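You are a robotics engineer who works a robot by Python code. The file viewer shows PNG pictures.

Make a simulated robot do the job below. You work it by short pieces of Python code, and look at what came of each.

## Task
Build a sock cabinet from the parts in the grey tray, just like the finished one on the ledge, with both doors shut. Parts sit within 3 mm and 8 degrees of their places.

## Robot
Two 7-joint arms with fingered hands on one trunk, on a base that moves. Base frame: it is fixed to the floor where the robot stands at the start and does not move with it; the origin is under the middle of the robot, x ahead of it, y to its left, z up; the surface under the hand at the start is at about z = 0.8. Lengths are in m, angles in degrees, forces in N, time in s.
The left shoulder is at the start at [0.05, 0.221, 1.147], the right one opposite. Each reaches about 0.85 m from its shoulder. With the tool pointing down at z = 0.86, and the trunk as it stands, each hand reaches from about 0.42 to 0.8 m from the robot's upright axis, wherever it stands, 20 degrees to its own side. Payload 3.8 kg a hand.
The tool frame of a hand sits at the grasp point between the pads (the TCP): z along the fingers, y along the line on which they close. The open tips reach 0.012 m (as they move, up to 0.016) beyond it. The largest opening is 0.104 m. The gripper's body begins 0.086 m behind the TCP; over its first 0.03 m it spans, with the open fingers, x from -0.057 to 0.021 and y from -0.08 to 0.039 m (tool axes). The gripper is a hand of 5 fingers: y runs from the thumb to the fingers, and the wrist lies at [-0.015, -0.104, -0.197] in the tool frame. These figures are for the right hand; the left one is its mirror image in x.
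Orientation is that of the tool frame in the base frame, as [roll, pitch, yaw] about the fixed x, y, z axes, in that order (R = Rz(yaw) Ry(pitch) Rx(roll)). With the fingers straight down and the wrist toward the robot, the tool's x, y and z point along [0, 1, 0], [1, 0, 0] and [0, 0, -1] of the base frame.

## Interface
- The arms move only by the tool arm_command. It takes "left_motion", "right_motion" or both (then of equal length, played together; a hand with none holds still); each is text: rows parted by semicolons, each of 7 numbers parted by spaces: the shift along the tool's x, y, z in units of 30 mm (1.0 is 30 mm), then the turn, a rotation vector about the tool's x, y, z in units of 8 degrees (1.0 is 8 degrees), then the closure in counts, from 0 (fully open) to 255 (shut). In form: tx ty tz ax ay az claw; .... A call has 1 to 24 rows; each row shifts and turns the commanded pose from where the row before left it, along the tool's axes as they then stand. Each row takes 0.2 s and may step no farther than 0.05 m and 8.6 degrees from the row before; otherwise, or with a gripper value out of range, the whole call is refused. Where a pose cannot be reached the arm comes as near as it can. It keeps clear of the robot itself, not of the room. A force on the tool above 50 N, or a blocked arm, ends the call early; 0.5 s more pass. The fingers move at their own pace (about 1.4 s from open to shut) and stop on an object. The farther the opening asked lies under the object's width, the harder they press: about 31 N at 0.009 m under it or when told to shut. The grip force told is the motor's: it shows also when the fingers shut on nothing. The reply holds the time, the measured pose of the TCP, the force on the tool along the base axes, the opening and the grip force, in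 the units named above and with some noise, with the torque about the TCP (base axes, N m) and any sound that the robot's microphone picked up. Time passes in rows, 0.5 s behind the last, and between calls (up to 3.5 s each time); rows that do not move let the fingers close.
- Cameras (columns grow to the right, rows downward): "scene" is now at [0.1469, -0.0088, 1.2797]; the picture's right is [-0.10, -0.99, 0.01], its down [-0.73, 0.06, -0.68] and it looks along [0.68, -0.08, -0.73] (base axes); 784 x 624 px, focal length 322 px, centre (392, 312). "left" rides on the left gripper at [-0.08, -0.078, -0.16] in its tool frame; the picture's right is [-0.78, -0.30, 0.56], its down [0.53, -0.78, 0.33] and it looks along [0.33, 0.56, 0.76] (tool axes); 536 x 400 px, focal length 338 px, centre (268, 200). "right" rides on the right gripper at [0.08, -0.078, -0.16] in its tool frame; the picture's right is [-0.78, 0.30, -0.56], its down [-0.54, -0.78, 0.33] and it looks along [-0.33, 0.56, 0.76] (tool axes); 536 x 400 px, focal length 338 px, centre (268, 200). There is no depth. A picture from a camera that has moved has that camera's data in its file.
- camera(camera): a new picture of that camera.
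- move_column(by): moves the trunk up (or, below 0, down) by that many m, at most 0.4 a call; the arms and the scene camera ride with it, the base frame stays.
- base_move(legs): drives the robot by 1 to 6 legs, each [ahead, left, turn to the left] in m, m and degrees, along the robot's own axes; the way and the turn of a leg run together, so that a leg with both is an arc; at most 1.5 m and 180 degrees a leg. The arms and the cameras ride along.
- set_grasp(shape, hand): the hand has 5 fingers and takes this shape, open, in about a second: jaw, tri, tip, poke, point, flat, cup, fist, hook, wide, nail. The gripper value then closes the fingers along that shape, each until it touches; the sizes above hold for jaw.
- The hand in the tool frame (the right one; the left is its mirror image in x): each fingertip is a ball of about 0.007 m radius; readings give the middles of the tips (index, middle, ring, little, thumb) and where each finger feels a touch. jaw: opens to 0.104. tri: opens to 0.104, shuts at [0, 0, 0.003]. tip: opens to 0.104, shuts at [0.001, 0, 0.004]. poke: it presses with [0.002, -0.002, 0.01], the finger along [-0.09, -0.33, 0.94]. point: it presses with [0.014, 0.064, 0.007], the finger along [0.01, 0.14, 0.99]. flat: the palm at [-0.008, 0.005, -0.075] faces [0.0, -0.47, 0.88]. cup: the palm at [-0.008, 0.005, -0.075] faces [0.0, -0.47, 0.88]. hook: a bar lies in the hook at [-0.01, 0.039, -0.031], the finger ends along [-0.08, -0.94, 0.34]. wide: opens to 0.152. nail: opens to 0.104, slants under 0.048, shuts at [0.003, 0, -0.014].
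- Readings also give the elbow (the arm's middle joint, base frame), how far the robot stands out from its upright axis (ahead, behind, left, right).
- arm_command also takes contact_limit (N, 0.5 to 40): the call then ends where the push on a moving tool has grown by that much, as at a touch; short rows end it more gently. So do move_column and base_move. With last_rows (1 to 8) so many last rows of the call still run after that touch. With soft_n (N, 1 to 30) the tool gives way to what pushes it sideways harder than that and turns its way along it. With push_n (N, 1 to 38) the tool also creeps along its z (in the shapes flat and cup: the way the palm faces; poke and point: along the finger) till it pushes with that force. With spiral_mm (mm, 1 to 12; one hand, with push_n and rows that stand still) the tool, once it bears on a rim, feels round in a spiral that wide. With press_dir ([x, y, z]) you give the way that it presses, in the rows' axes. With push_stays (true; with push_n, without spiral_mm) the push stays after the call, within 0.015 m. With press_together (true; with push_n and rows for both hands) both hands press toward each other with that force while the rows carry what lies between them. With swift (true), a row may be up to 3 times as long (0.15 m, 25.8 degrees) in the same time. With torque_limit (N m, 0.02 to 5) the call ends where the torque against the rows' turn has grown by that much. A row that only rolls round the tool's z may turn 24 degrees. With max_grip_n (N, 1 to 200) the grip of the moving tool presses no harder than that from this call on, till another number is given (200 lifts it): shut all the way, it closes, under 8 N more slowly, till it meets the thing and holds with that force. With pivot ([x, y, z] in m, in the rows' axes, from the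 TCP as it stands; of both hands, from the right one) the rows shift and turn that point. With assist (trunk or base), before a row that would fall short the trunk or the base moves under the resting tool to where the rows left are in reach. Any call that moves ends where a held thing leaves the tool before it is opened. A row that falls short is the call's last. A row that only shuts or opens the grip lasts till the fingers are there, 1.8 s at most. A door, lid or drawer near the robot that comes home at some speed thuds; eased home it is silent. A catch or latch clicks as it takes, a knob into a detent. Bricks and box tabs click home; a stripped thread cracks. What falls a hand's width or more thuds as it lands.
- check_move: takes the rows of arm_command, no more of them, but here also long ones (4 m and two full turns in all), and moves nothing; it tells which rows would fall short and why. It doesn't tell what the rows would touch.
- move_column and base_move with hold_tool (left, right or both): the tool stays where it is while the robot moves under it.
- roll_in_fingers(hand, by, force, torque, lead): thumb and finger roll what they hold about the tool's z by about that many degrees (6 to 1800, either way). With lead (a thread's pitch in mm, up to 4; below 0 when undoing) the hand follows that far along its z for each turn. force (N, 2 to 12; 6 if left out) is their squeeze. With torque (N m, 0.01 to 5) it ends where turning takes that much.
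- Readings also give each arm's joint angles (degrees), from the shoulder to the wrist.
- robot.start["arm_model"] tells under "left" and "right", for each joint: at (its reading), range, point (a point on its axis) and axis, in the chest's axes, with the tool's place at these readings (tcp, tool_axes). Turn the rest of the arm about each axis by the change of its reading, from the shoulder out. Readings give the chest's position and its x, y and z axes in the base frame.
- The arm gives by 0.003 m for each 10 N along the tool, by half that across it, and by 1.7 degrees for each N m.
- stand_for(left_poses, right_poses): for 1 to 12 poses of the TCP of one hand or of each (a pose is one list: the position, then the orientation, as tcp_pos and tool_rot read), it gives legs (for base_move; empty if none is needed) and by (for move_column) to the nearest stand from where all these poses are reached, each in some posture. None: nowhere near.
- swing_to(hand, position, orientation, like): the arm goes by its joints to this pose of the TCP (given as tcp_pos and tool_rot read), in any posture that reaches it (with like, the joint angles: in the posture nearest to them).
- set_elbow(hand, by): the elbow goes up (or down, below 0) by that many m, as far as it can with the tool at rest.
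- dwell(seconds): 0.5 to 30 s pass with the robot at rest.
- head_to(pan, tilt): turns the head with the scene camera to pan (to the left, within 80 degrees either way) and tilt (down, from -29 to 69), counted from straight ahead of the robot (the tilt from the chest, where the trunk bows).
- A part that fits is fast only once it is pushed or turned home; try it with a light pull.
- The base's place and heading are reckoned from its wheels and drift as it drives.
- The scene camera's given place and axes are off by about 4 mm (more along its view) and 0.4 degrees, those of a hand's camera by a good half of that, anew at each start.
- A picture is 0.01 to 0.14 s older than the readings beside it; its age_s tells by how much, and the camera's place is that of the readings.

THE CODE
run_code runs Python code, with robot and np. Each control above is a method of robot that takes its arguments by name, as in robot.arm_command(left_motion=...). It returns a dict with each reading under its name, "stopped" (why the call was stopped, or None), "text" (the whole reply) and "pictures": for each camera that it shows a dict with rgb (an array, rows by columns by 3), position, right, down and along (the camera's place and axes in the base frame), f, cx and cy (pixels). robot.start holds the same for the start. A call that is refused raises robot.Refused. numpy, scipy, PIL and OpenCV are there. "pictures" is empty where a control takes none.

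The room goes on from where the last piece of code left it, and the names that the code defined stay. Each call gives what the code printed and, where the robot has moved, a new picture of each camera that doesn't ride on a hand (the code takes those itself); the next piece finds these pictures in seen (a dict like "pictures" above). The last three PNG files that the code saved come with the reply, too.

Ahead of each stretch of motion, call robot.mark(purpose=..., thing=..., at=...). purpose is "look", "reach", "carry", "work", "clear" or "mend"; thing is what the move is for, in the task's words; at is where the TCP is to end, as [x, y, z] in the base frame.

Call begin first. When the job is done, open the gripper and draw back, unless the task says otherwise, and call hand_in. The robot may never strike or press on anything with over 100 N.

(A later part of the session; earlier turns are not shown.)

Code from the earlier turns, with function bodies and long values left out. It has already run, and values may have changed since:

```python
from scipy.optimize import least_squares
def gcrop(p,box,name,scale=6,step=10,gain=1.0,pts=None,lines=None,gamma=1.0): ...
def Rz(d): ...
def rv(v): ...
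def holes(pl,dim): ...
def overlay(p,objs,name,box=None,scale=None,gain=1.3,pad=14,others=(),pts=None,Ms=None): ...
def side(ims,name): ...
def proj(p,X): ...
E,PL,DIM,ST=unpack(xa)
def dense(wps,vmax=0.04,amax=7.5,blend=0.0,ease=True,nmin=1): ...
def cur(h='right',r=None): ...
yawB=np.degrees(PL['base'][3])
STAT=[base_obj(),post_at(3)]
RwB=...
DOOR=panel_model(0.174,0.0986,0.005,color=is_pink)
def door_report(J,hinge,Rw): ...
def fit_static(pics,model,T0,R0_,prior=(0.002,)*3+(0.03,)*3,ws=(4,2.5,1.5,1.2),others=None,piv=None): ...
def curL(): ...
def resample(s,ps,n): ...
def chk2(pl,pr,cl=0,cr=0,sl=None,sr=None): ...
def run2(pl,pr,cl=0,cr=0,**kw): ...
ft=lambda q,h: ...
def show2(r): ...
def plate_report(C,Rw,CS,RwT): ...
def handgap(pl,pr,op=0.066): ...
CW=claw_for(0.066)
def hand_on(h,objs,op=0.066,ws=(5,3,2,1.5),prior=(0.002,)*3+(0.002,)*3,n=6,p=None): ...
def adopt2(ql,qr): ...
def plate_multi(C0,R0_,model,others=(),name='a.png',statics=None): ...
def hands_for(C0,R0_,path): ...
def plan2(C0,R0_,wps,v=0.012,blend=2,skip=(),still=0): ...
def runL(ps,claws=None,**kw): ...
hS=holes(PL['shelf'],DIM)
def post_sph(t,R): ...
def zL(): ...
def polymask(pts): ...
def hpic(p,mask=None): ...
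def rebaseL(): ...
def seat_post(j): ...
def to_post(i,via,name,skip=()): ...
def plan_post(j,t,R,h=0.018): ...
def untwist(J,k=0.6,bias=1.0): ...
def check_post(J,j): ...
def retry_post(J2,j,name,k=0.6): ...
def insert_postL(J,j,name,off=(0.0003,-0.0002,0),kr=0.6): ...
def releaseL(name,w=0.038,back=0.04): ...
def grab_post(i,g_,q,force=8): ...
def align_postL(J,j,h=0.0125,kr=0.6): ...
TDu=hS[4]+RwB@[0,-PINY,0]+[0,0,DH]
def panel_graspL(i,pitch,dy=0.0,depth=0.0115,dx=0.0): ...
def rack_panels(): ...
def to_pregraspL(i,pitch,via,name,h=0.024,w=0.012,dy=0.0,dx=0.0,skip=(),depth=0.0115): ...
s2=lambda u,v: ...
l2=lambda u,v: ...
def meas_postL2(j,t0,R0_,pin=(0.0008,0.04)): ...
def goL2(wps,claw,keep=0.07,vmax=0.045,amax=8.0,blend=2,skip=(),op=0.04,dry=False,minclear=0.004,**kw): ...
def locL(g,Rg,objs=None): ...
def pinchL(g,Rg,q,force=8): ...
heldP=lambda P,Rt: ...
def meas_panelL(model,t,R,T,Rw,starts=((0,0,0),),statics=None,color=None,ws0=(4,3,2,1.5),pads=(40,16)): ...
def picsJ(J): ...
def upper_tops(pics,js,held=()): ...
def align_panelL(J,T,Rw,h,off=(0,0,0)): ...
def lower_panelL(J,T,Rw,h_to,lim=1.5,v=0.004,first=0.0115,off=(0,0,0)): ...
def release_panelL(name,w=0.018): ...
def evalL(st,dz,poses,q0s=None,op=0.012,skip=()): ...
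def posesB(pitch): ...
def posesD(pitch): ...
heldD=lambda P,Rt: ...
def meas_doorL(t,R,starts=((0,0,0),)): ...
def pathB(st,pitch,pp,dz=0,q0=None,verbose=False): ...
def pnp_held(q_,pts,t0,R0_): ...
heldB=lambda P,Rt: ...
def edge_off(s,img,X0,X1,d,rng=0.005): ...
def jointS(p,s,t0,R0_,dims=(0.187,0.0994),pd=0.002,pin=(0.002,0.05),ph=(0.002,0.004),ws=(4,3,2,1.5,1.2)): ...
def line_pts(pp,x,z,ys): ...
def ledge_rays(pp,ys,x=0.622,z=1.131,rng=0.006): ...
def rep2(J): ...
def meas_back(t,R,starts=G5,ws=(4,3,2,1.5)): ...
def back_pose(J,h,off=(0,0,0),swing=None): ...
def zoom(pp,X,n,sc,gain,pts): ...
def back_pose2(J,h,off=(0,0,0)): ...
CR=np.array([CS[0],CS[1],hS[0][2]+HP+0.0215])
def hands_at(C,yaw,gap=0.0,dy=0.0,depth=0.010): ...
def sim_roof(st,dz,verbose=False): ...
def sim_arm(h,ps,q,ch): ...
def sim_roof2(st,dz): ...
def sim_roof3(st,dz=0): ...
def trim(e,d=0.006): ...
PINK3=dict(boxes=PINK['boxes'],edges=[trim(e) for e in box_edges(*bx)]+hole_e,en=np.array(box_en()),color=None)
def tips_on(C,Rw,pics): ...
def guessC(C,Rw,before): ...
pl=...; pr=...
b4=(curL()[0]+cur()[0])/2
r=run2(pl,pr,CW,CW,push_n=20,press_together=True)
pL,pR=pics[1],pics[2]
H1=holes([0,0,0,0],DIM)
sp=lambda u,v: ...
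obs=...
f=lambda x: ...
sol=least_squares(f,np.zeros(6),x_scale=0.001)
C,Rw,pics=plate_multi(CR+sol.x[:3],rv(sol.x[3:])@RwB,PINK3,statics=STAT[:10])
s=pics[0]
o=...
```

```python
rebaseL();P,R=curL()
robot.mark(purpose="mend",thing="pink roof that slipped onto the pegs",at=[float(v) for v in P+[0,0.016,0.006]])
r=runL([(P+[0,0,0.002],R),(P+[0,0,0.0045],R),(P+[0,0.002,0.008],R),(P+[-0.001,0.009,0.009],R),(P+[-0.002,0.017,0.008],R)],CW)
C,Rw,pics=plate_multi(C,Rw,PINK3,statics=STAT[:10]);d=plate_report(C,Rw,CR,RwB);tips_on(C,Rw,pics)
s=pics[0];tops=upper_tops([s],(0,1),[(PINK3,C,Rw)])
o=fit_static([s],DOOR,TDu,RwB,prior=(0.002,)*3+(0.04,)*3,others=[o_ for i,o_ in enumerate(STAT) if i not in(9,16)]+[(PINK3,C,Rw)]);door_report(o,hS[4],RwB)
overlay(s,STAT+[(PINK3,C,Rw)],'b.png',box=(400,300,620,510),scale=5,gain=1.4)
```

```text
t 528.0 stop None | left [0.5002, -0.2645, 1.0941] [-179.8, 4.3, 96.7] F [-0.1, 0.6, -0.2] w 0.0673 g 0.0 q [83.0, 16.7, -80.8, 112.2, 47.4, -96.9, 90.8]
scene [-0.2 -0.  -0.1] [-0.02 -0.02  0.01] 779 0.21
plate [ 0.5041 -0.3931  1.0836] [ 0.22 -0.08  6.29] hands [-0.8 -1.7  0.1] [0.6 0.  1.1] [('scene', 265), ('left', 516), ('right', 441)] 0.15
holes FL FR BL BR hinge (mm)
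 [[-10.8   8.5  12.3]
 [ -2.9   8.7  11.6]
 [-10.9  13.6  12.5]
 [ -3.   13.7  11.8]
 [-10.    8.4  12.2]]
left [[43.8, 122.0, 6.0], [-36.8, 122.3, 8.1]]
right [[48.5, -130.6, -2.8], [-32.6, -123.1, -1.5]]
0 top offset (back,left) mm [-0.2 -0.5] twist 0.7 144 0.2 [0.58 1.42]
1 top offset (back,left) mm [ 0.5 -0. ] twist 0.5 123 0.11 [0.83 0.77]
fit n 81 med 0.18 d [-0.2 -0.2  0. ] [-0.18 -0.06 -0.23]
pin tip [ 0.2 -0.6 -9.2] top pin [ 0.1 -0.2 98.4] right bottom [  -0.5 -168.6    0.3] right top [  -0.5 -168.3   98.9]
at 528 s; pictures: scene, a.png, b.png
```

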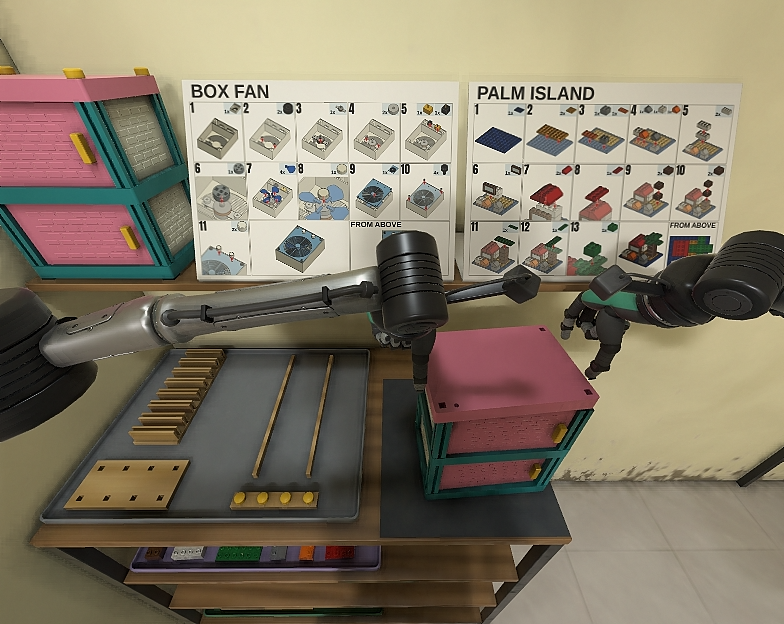

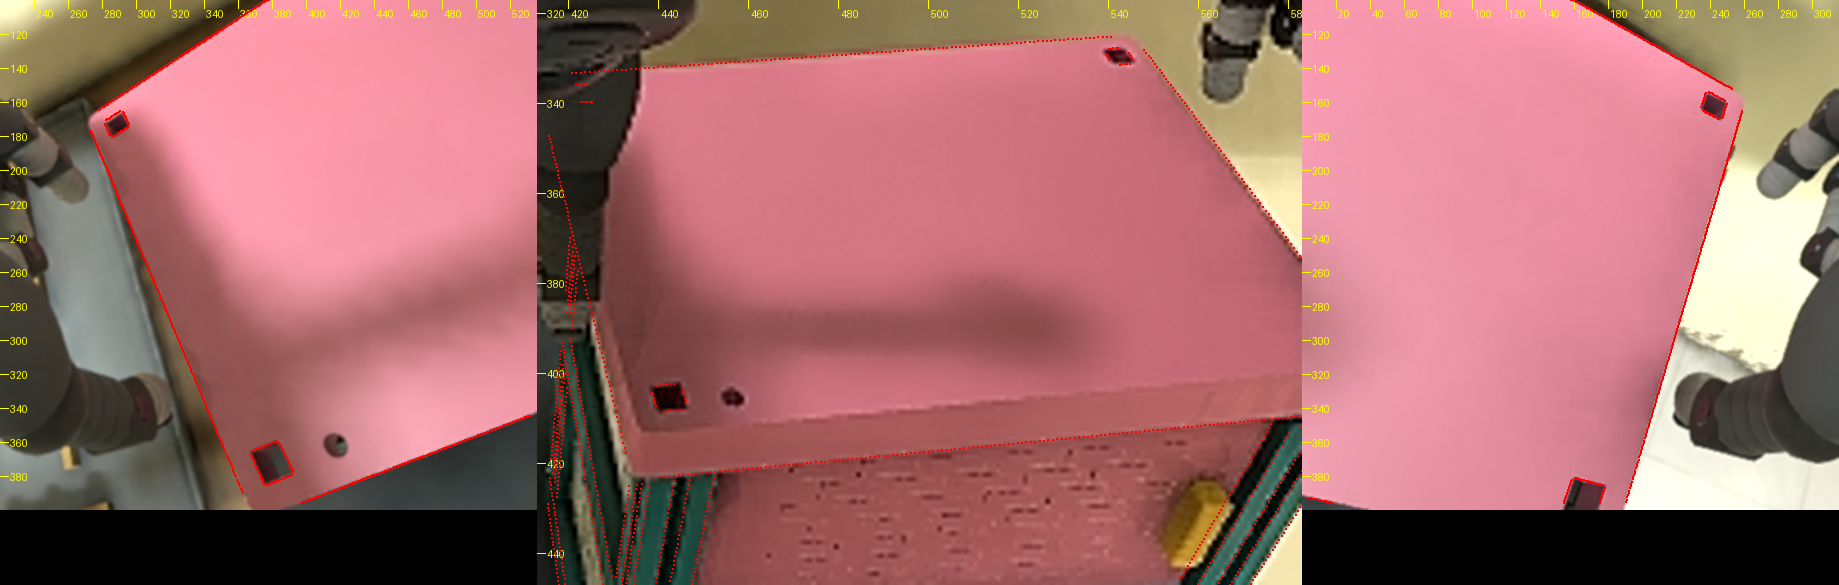

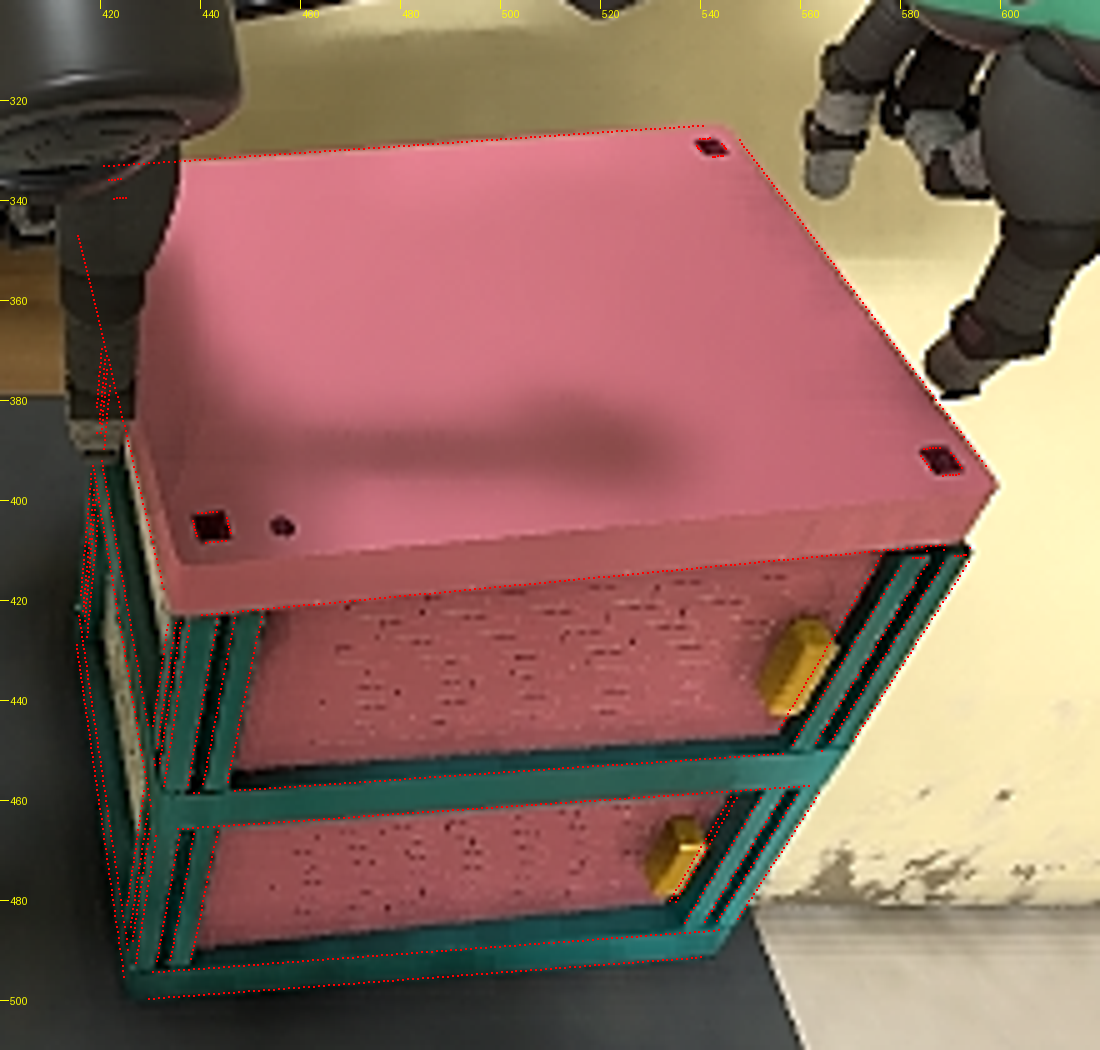

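```python
o2=[(PINK3,C,Rw)];yR=np.degrees(np.arctan2(Rw[1,0],Rw[0,0]))
ql=hand_on('left',o2,prior=(0.003,)*3+(0.003,)*3);qr=hand_on('right',o2,prior=(0.003,)*3+(0.003,)*3);adopt2(ql,qr)
GL,GR=hands_at(C,yR,0.0028,dy=0.5,depth=0.0115)
pl=dense([curL(),(GL[0]+[0,0.0015,0.012],GL[1]),GL],0.005,2,blend=0,ease=False);pr=resample(cur(),dense([cur(),(GR[0]+[0,-0.002,0.004],GR[1]),GR],0.005,2,blend=0,ease=False),len(pl));print(len(pl),min(handgap(pl,pr)),chk2(pl,pr,CW,CW)[:25])
r=run2(pl,pr,CW,CW,contact_limit=2.5)
ql=hand_on('left',o2,prior=(0.003,)*3+(0.003,)*3);qr=hand_on('right',o2,prior=(0.003,)*3+(0.003,)*3)
for q_,h in((ql,'left'),(qr,'right')): print((((ft(q_,h)-C)@Rw)[[0,4]]*1000).round(1))
side([overlay(ql,o2,None,box=(200,60,536,400),scale=2.5,pts=ft(ql,'left')),overlay(qr,o2,None,box=(0,60,336,400),scale=2.5,pts=ft(qr,'right'))],'a.png')
```

```text
left delta [-0.1  0.5  0.3] [0.04 0.03 0.1 ] 527 0.17
right delta [-1.1  0.4  0.1] [-0.03 -0.02 -0.03] 454 0.14
5 0.056 every row is in reach
lef
t 529.7 stop None | right [0.5265, -0.508, 1.0748] [-179.9, -4.1, 96.2] F [-0.3, 0.2, 0.0] w 0.065 g 0.0 q [88.6, 95.0, -88.7, 130.2, -112.0, 57.0, -136.8]
    right joints allow a turn about the tool's z of: [320.0, -20.0]
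t 529.7 stop None | left [0.4948, -0.2687, 1.0738] [-179.7, 3.7, 97.3] F [1.3, 0.7, -0.4] w 0.0673 g 0.0 q [81.4, 15.9, -82.8, 112.1, 45.2, -96.7, 92.4]
left delta [-0.5  0.6  0.6] [ 0.15 -0.1   0.13] 539 0.14
right delta [-0.   0.9  1.1] [-0.12  0.03 -0.07] 509 0.07
[[ 40.4 121.  -12.9]
 [-40.2 120.3 -11. ]]
[[  41.3 -120.   -12. ]
 [ -40.1 -119.6  -11. ]]
at 530 s; pictures: scene, a.png
```

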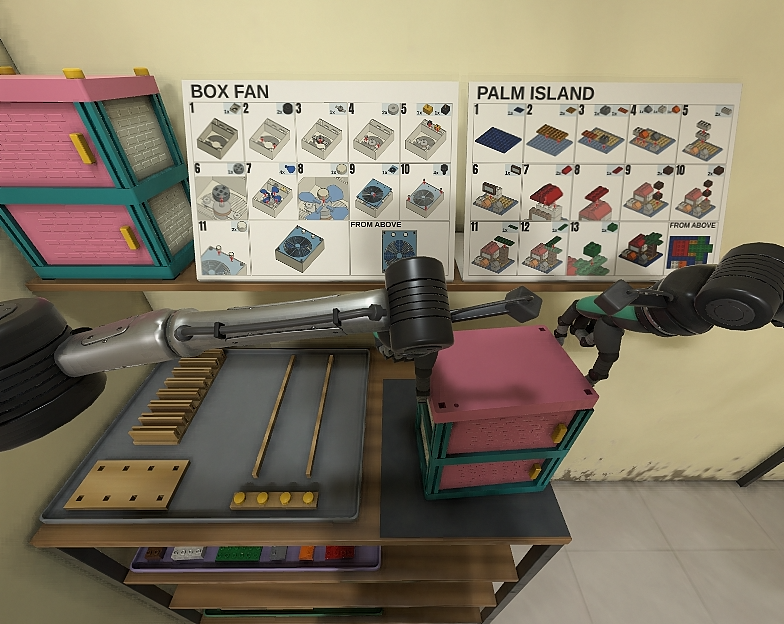

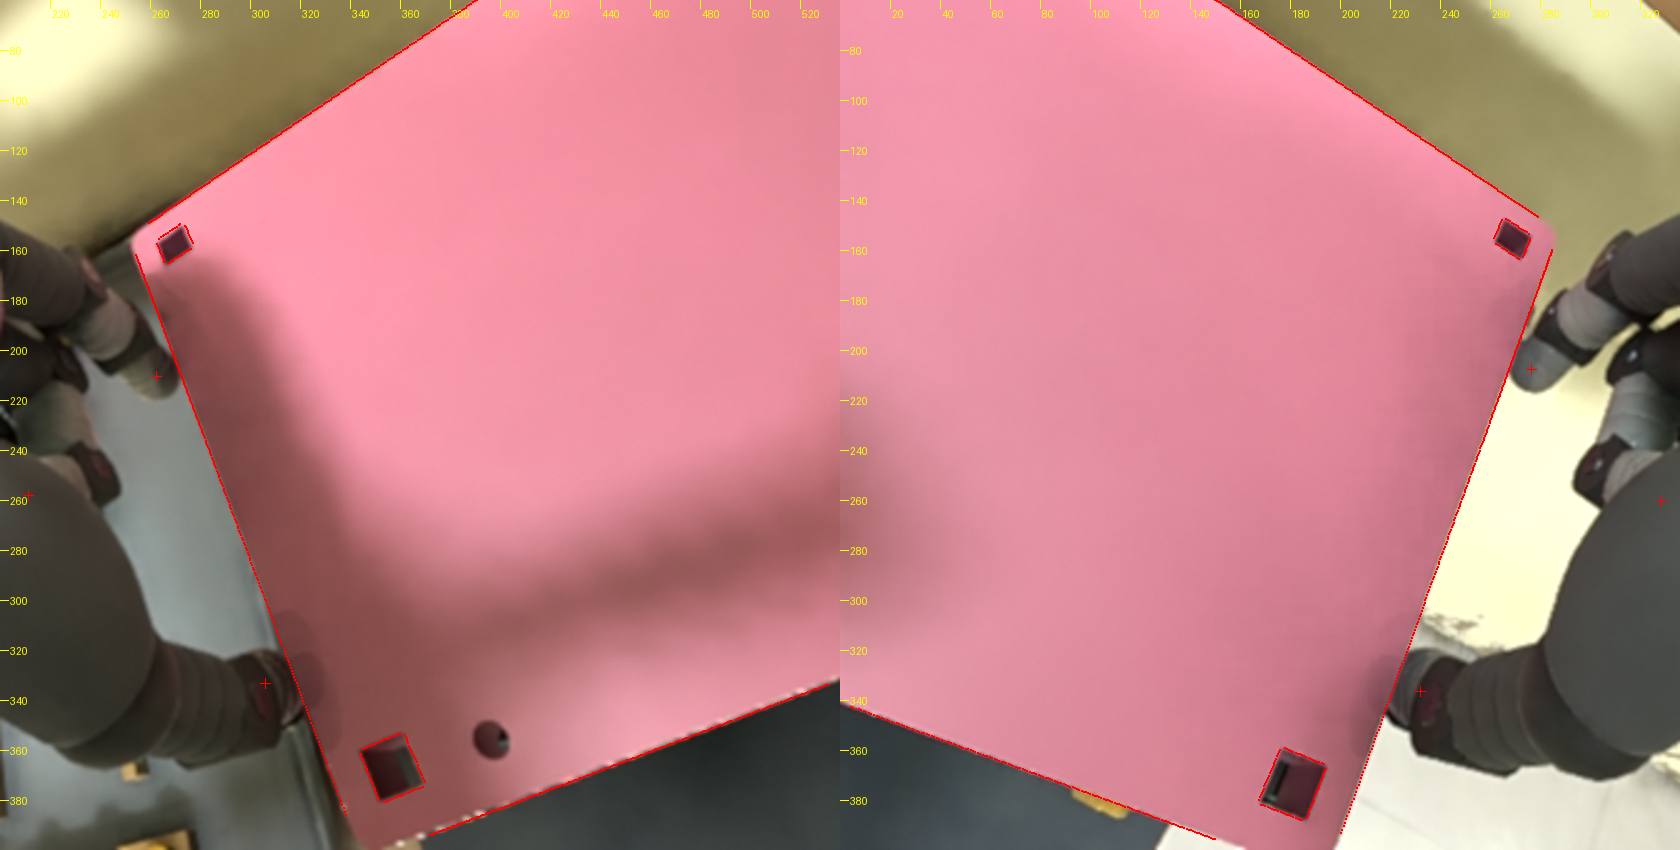

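```python
adopt2(ql,qr);(PL_,RL_),(PR_,RR_)=curL(),cur()
us=[0,0,0,0.25,0.5,0.75,1,1,1,1,1,1];zs=[0,0,0.0003,0.0006,0.001,0.0013,0.0016,0.003,0.0045,0.0055,0.0055,0.0055]
r=run2([(PL_+[0,0,z],Rz(2.1*u)@RL_) for u,z in zip(us,zs)],[(PR_+[0,0,z],Rz(-2.7*u)@RR_) for u,z in zip(us,zs)],CW,CW,push_n=20,press_together=True);show2(r)
C,Rw,pics=plate_multi(C+[0,0,0.004],Rw,PINK3,statics=STAT[:10]);d=plate_report(C,Rw,CR,RwB);tips_on(C,Rw,pics)
```

```text
t 532.5 stop None | right [0.5255, -0.5028, 1.079] [180.0, -3.4, 92.9] F [2.9, -20.8, 0.1] w 0.0687 g 0.0 q [88.5, 93.7, -87.6, 131.8, -115.2, 60.3, -130.6]
    right_mean force: [2.72, -21.92, -0.41] | right_touch: [[0.0056, 0.0419, -0.0017], -, -, -, [0.0011, -0.0419, -0.0015]] | right joints allow a turn about the tool's z of: [320.0, -20.0]
t 532.5 stop None | left [0.4984, -0.2774, 1.0793] [-179.8, 3.3, 99.8] F [-2.5, 21.0, -2.0] w 0.0672 g 0.1 q [81.6, 13.0, -82.4, 109.6, 45.0, -99.3, 94.1]
left [-0.0006, 0.0403, 0.0044] [0.0052, -0.0408, 0.0028] touch [[-0.0065, 0.0425, -0.0028], None, None, None, [-0.0012, -0.0424, -0.0022]] meanF [-2.65, 21.62, -1.13] T [-0.07, -0.06, -0.02]
right [0.0011, 0.0415, 0.0044] [-0.0054, -0.041, 0.0023] touch [[0.0056, 0.0419, -0.0017], None, None, None, [0.0011, -0.0419, -0.0015]] meanF [2.72, -21.92, -0.41] T [0.04, 0.0, 0.03]
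scene [-0.2  0.1 -0. ] [-0.01 -0.02 -0.  ] 806 0.21
plate [ 0.5061 -0.394   1.0874] [ 0.04 -0.48  5.73] hands [-0.7 -2.2 -0.6] [-1.1 -0.4  1.1] [('scene', 219), ('left', 470), ('right', 462)] 0.09
holes FL FR BL BR hinge (mm)
 [[-7.7  8.1 15.3]
 [-1.8  8.2 15.2]
 [-7.8 11.9 16.3]
 [-1.9 12.  16.3]
 [-7.2  8.  15.3]]
left [[39.0, 112.9, -13.6], [-42.3, 113.8, -11.3]]
right [[40.7, -114.6, -11.0], [-42.0, -116.3, -8.8]]
at 533 s; pictures: scene, a.png
```

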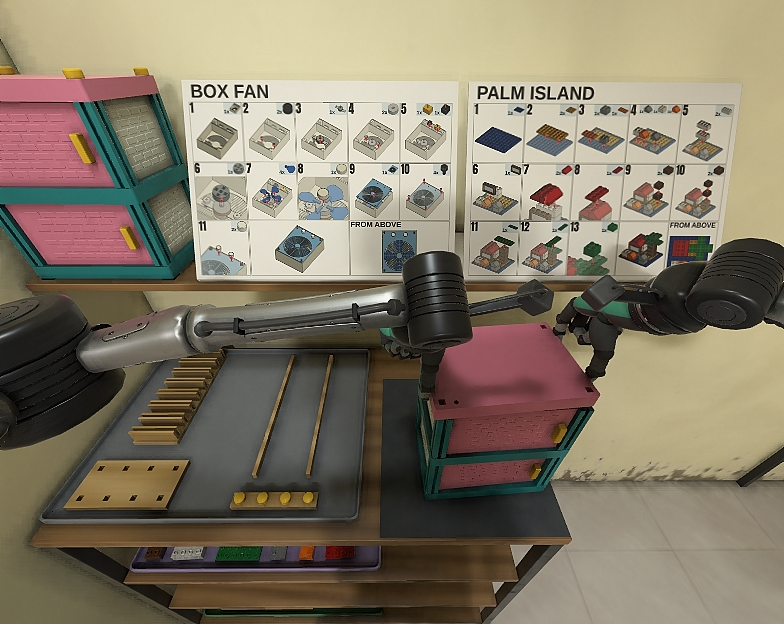

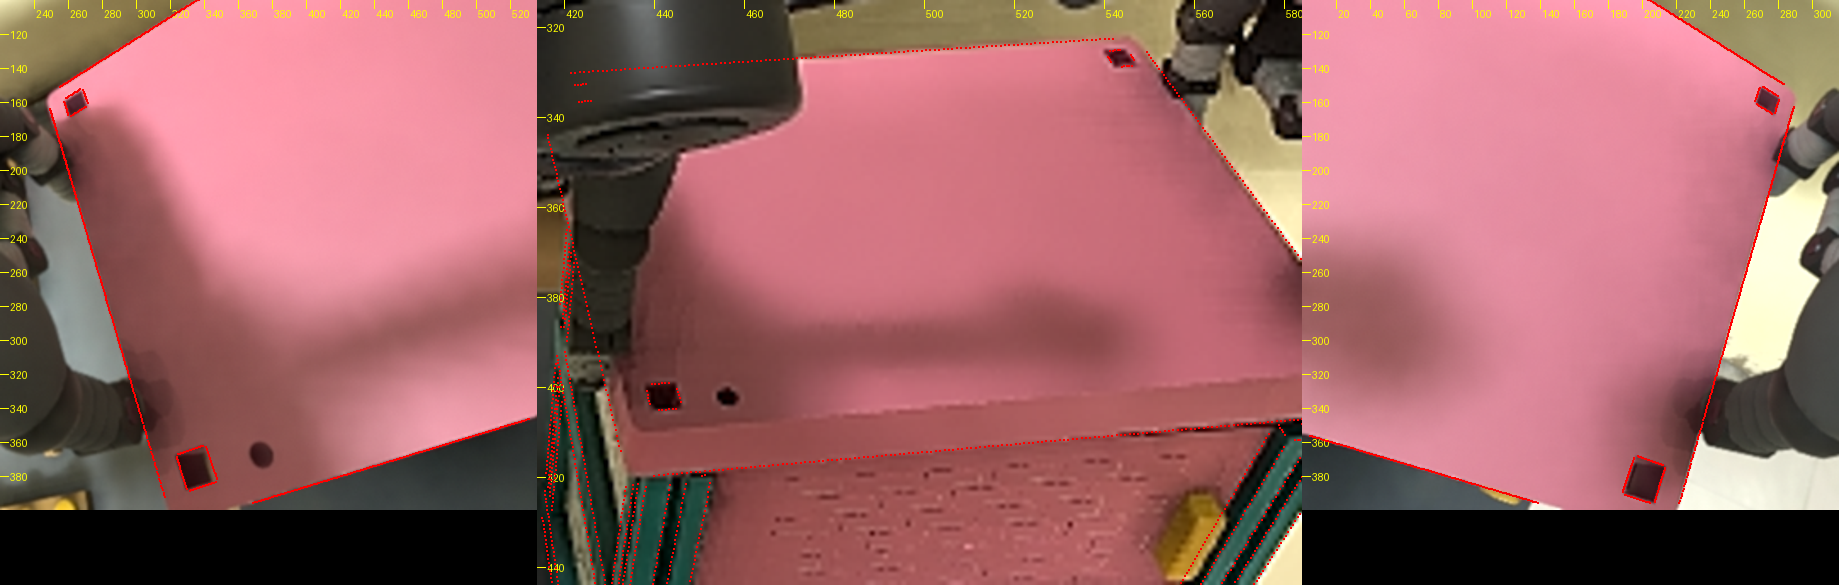

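```python
robot.mark(purpose="carry",thing="pink roof",at=[float(v) for v in hands_at(CR,yawB)[1][0]])
path=dense([(C,Rw),(CR+[0,0,0.0155],RwB)],0.002,0.5,blend=0,ease=False);pl,pr=hands_for(C,Rw,path);pl+=[pl[-1]]*2;pr+=[pr[-1]]*2;print(len(pl))
r=run2(pl,pr,CW,CW,push_n=20,press_together=True);show2(r)
C,Rw,pics=plate_multi(CR+[0,0,0.0155],RwB,PINK3,statics=STAT[:10]);d=plate_report(C,Rw,CR,RwB);tips_on(C,Rw,pics)
s=pics[0];tops=upper_tops([s],(0,1),[(PINK3,C,Rw)])
o=fit_static([s],DOOR,TDu,RwB,prior=(0.002,)*3+(0.04,)*3,others=[o_ for i,o_ in enumerate(STAT) if i not in(9,16)]+[(PINK3,C,Rw)]);door_report(o,hS[4],RwB)
gcrop(s,(420,380,610,440),'b.png',scale=9,gain=1.6)
```

```text
8
t 534.7 stop None | right [0.5273, -0.5122, 1.0787] [-179.5, -3.7, 91.6] F [1.4, -17.7, -2.1] w 0.0656 g 0.1 q [88.2, 94.2, -87.3, 130.6, -114.3, 60.5, -131.1]
    right_mean force: [1.82, -18.94, -0.81] | right_touch: [[0.0064, 0.0415, -0.0019], -, -, -, [0.0014, -0.0413, -0.0022]] | right joints allow a turn about the tool's z of: [320.0, -20.0]
t 534.7 stop None | left [0.506, -0.2865, 1.0788] [-179.3, 2.9, 98.0] F [-1.8, 18.7, -1.4] w 0.0668 g 0.0 q [81.8, 11.4, -82.2, 106.5, 45.4, -97.5, 91.2]
left [0.0001, 0.0403, 0.0039] [0.0051, -0.0406, 0.0023] touch [[-0.0056, 0.0415, -0.0031], None, None, None, [-0.0008, -0.0418, -0.0028]] meanF [-2.15, 18.94, -0.97] T [-0.02, -0.09, -0.1]
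right [-0.0002, 0.0402, 0.0043] [-0.0054, -0.0402, 0.003] touch [[0.0064, 0.0415, -0.0019], None, None, None, [0.0014, -0.0413, -0.0022]] meanF [1.82, -18.94, -0.81] T [0.02, 0.1, 0.1]
scene [-0.2  0.   0. ] [-0.01 -0.02 -0.  ] 819 0.21
plate [ 0.5118 -0.4037  1.0871] [0.18 0.23 4.25] hands [-0.2 -2.1  0.5] [0.7 0.7 0.2] [('scene', 214), ('left', 478), ('right', 459)] 0.09
holes FL FR BL BR hinge (mm)
 [[-0.5 -0.3 16.1]
 [ 0.3 -0.3 15.5]
 [-0.5  0.2 15.6]
 [ 0.3  0.2 15. ]
 [-0.5 -0.3 16.1]]
left [[39.8, 113.2, -11.6], [-41.3, 113.9, -9.8]]
right [[41.1, -114.3, -11.9], [-39.4, -115.2, -10.5]]
0 top offset (back,left) mm [-0.1 -0.6] twist 0.5 190 0.23 [0.37 0.68]
1 top offset (back,left) mm [ 0.3 -0.2] twist 0.4 140 0.12 [0.63 0.59]
fit n 84 med 0.17 d [-0.2 -0.2  0. ] [-0.2  -0.03 -0.19]
pin tip [ 0.1 -0.6 -9.3] top pin [ 0.1 -0.2 98.3] right bottom [  -0.4 -168.6    0.3] right top [  -0.5 -168.3   98.9]
at 535 s; pictures: scene, a.png, b.png
```

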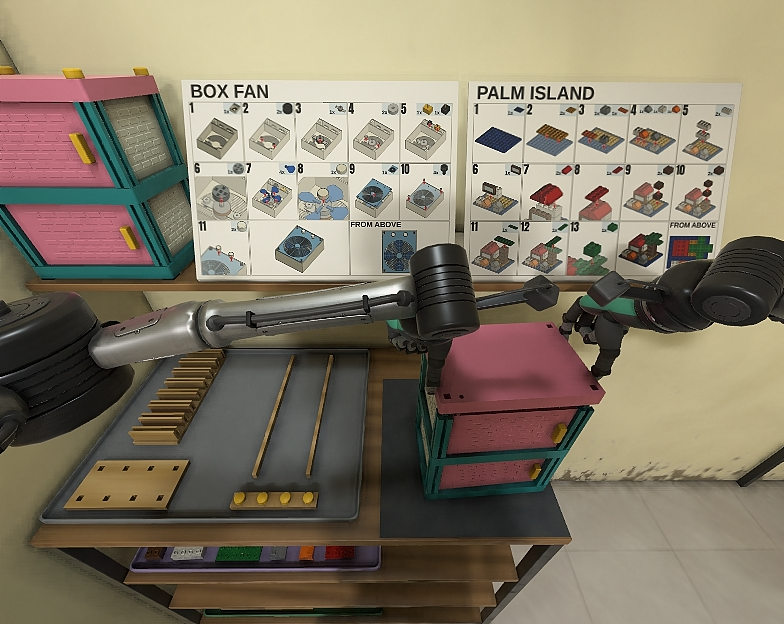

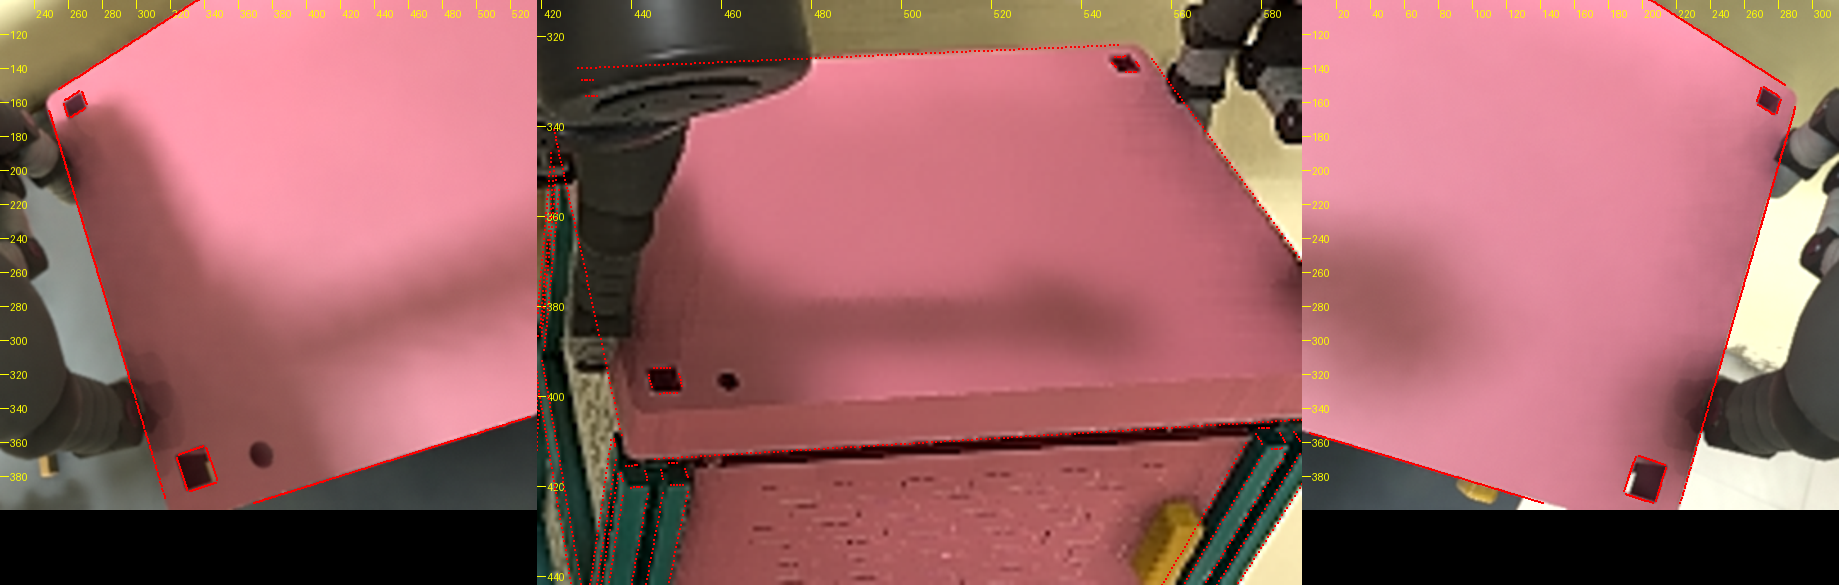

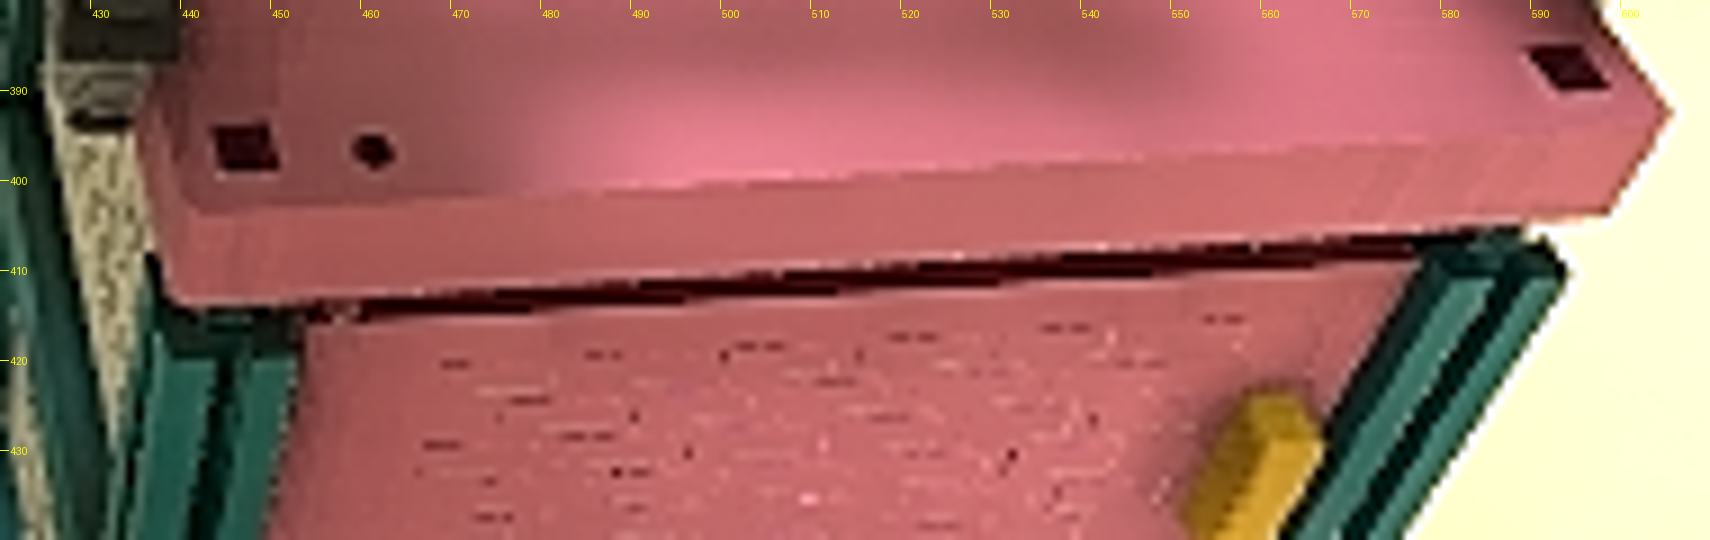

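```python
T_=CR+RwB@[0.0002,-0.0002,0]
path=[(T_+[0,0,z],RwB) for z in (0.014,0.0125,0.011,0.0095,0.008,0.0065,0.005)];pl,pr=hands_for(C,Rw,path);pl+=[pl[-1]]*2;pr+=[pr[-1]]*2
r=run2(pl,pr,CW,CW,push_n=20,press_together=True);show2(r)
C,Rw,pics=plate_multi(CR+[0,0,0.006],RwB,PINK3,statics=STAT[:10]);d=plate_report(C,Rw,CR,RwB);tips_on(C,Rw,pics)
s=pics[0]
o=fit_static([s],DOOR,TDu,RwB,prior=(0.002,)*3+(0.04,)*3,others=[o_ for i,o_ in enumerate(STAT) if i not in(9,16)]+[(PINK3,C,Rw)]);door_report(o,hS[4],RwB)
gcrop(s,(420,380,610,440),'b.png',scale=9,gain=1.6)
```

```text
t 537.0 stop None | right [0.5271, -0.5111, 1.0693] [-179.7, -3.6, 91.1] F [1.9, -19.6, -1.0] w 0.063 g 0.0 q [87.0, 94.1, -88.1, 130.8, -116.6, 59.2, -129.3]
    right_mean force: [2.05, -19.8, -1.08] | right_touch: [[0.0055, 0.0422, -0.0018], -, -, -, [0.0006, -0.0407, -0.0025]] | right joints allow a turn about the tool's z of: [320.0, -20.0]
t 537.0 stop None | left [0.5084, -0.2874, 1.0686] [-179.7, 2.8, 98.1] F [-2.1, 20.4, -0.9] w 0.066 g 0.1 q [80.9, 11.3, -83.3, 106.2, 43.9, -96.6, 91.7]
left [0.0001, 0.0401, 0.0037] [0.0059, -0.0391, 0.0029] touch [[-0.0045, 0.0422, -0.003], None, None, None, [-0.0003, -0.041, -0.0029]] meanF [-2.22, 19.2, -1.18] T [-0.08, 0.03, 0.09]
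right [-0.0002, 0.0402, 0.0043] [-0.0062, -0.0401, 0.0024] touch [[0.0055, 0.0422, -0.0018], None, None, None, [0.0006, -0.0407, -0.0025]] meanF [2.05, -19.8, -1.08] T [0.08, -0.01, -0.18]
scene [-0.2  0.1 -0. ] [-0.01 -0.03 -0.  ] 828 0.21
plate [ 0.5124 -0.4031  1.077 ] [-0.19 -0.12  3.83] hands [ 0.  -1.8  0.1] [0.1 0.7 0.8] [('scene', 204), ('left', 481), ('right', 454)] 0.09
holes FL FR BL BR hinge (mm)
 [[1.  0.6 4.9]
 [0.4 0.6 5.6]
 [1.  0.2 5.2]
 [0.4 0.2 5.8]
 [0.9 0.6 5. ]]
left [[39.1, 113.0, -11.9], [-40.3, 113.6, -10.8]]
right [[40.5, -113.5, -11.7], [-40.0, -115.1, -9.6]]
fit n 83 med 0.18 d [0.4 0.3 0. ] [ 0.05  0.27 -0.07]
pin tip [-0.   0.4 -8.9] top pin [ 0.5  0.3 98.7] right bottom [  -0.2 -167.7   -0.1] right top [   0.3 -167.8   98.5]
at 537 s; pictures: scene, a.png, b.png
```

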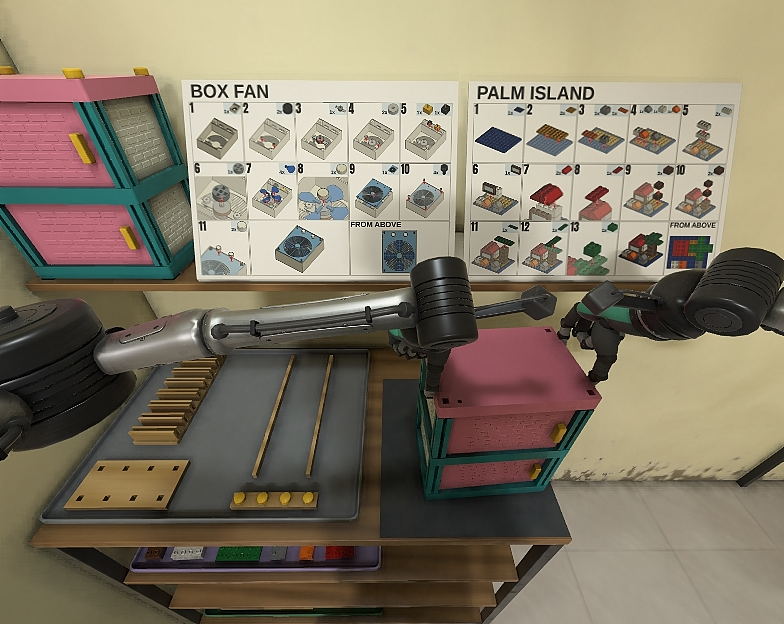

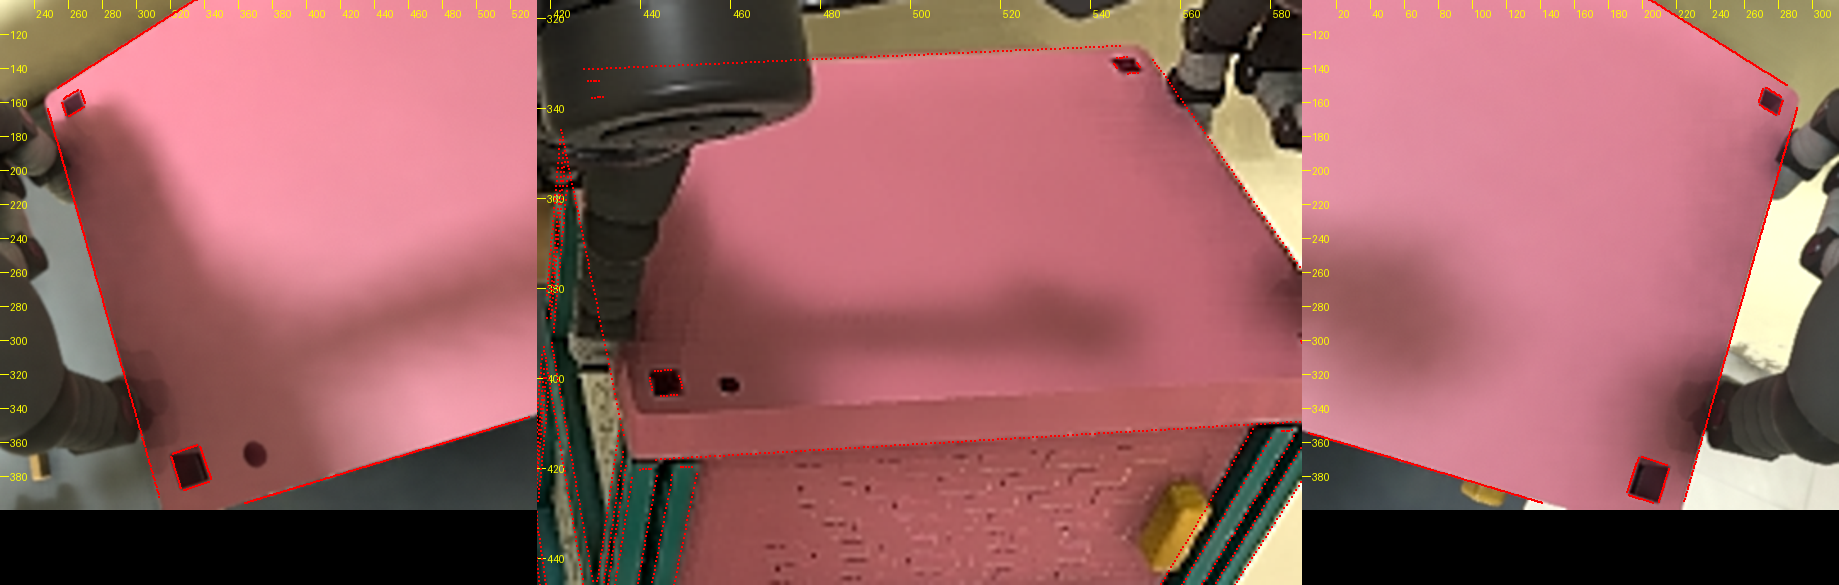

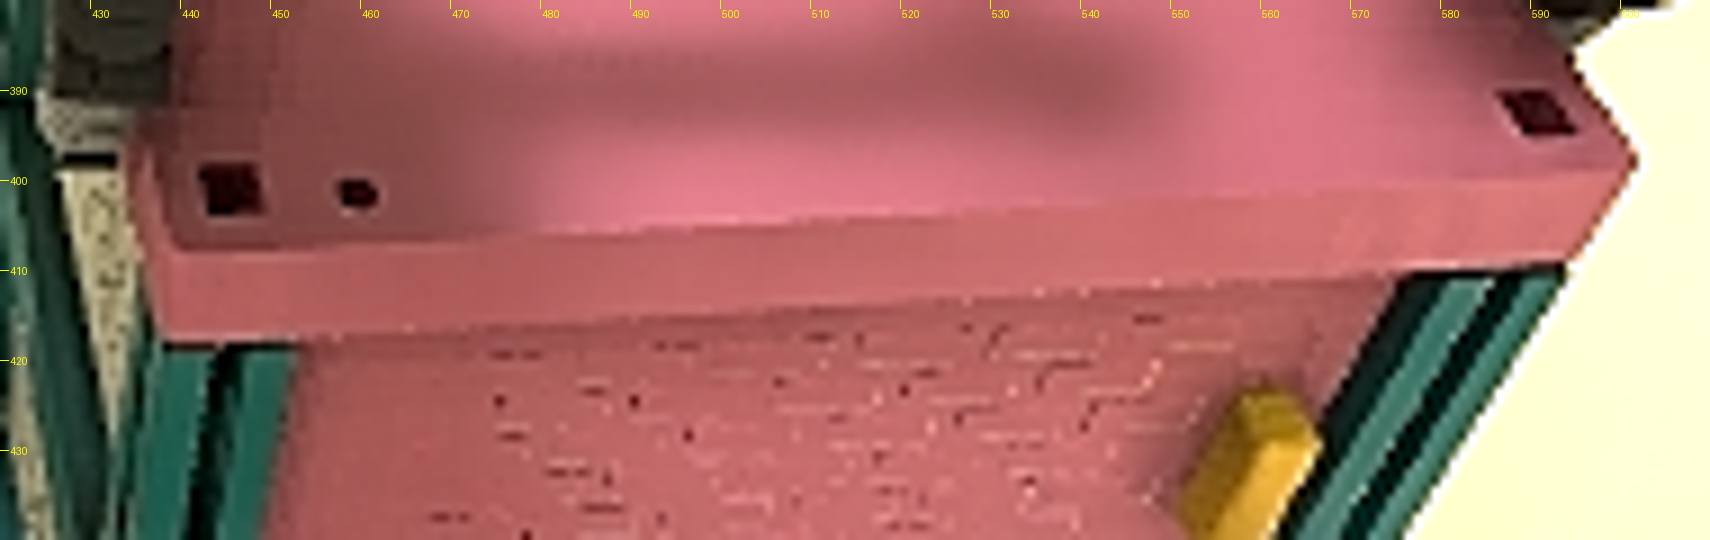

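```python
robot.mark(purpose="work",thing="press the pink roof home",at=[float(v) for v in cur()[0]-[0,0,0.005]])
T_=CR+RwB@[0.0003,0.0001,0]
path=[(T_+[0,0,z],RwB) for z in (0.0035,0.0015,0.0,-0.0012,-0.002)];pl,pr=hands_for(C,Rw,path);pl+=[pl[-1]]*2;pr+=[pr[-1]]*2
r=run2(pl,pr,CW,CW,push_n=20,press_together=True);show2(r)
C,Rw,pics=plate_multi(CR+[0,0,0.0005],RwB,PINK3,statics=STAT[:10]);d=plate_report(C,Rw,CR,RwB);tips_on(C,Rw,pics)
s=pics[0];gcrop(s,(420,380,610,440),'b.png',scale=9,gain=1.6)
```

```text
t 538.7 stop None | right [0.5277, -0.5105, 1.0638] [-179.9, -3.7, 90.9] F [1.1, -20.4, 4.6] w 0.0641 g 0.1 q [86.3, 94.1, -88.5, 130.8, -117.6, 58.5, -128.6]
    right_mean force: [1.29, -19.88, 4.55] | right_touch: [[0.0049, 0.0422, -0.0015], -, -, -, [0.0, -0.0407, -0.0019]] | right joints allow a turn about the tool's z of: [320.0, -20.0]
t 538.7 stop None | left [0.5073, -0.2869, 1.0652] [-179.7, 3.0, 98.6] F [-3.3, 19.7, 4.5] w 0.0628 g 0.0 q [80.4, 11.1, -83.6, 106.0, 43.3, -96.7, 92.4]
left [0.0003, 0.0394, 0.0042] [0.0074, -0.0388, 0.0016] touch [[-0.0056, 0.0418, -0.0032], None, None, None, [0.0006, -0.0408, -0.0042]] meanF [-2.01, 19.5, 4.92] T [-0.05, -0.11, 0.21]
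right [-0.0002, 0.0402, 0.0043] [-0.0057, -0.0392, 0.0019] touch [[0.0049, 0.0422, -0.0015], None, None, None, [0.0, -0.0407, -0.0019]] meanF [1.29, -19.88, 4.55] T [0.07, 0.0, -0.23]
scene [-0.1  0.1 -0.1] [-0.02 -0.02 -0.  ] 827 0.22
plate [ 0.512  -0.4044  1.0731] [ 0.24 -0.06  4.04] hands [-1.7 -2.2 -0.2] [ 0.1 -0.9  0.5] [('scene', 203), ('left', 461), ('right', 453)] 0.09
holes FL FR BL BR hinge (mm)
 [[ 0.1 -0.8  1.8]
 [ 0.2 -0.8  1. ]
 [ 0.1 -0.7  1.9]
 [ 0.2 -0.7  1.1]
 [ 0.1 -0.8  1.7]]
left [[36.7, 112.8, -13.6], [-41.8, 114.7, -10.8]]
right [[40.1, -115.2, -12.0], [-39.5, -115.7, -9.5]]
at 539 s; pictures: scene, a.png, b.png
```

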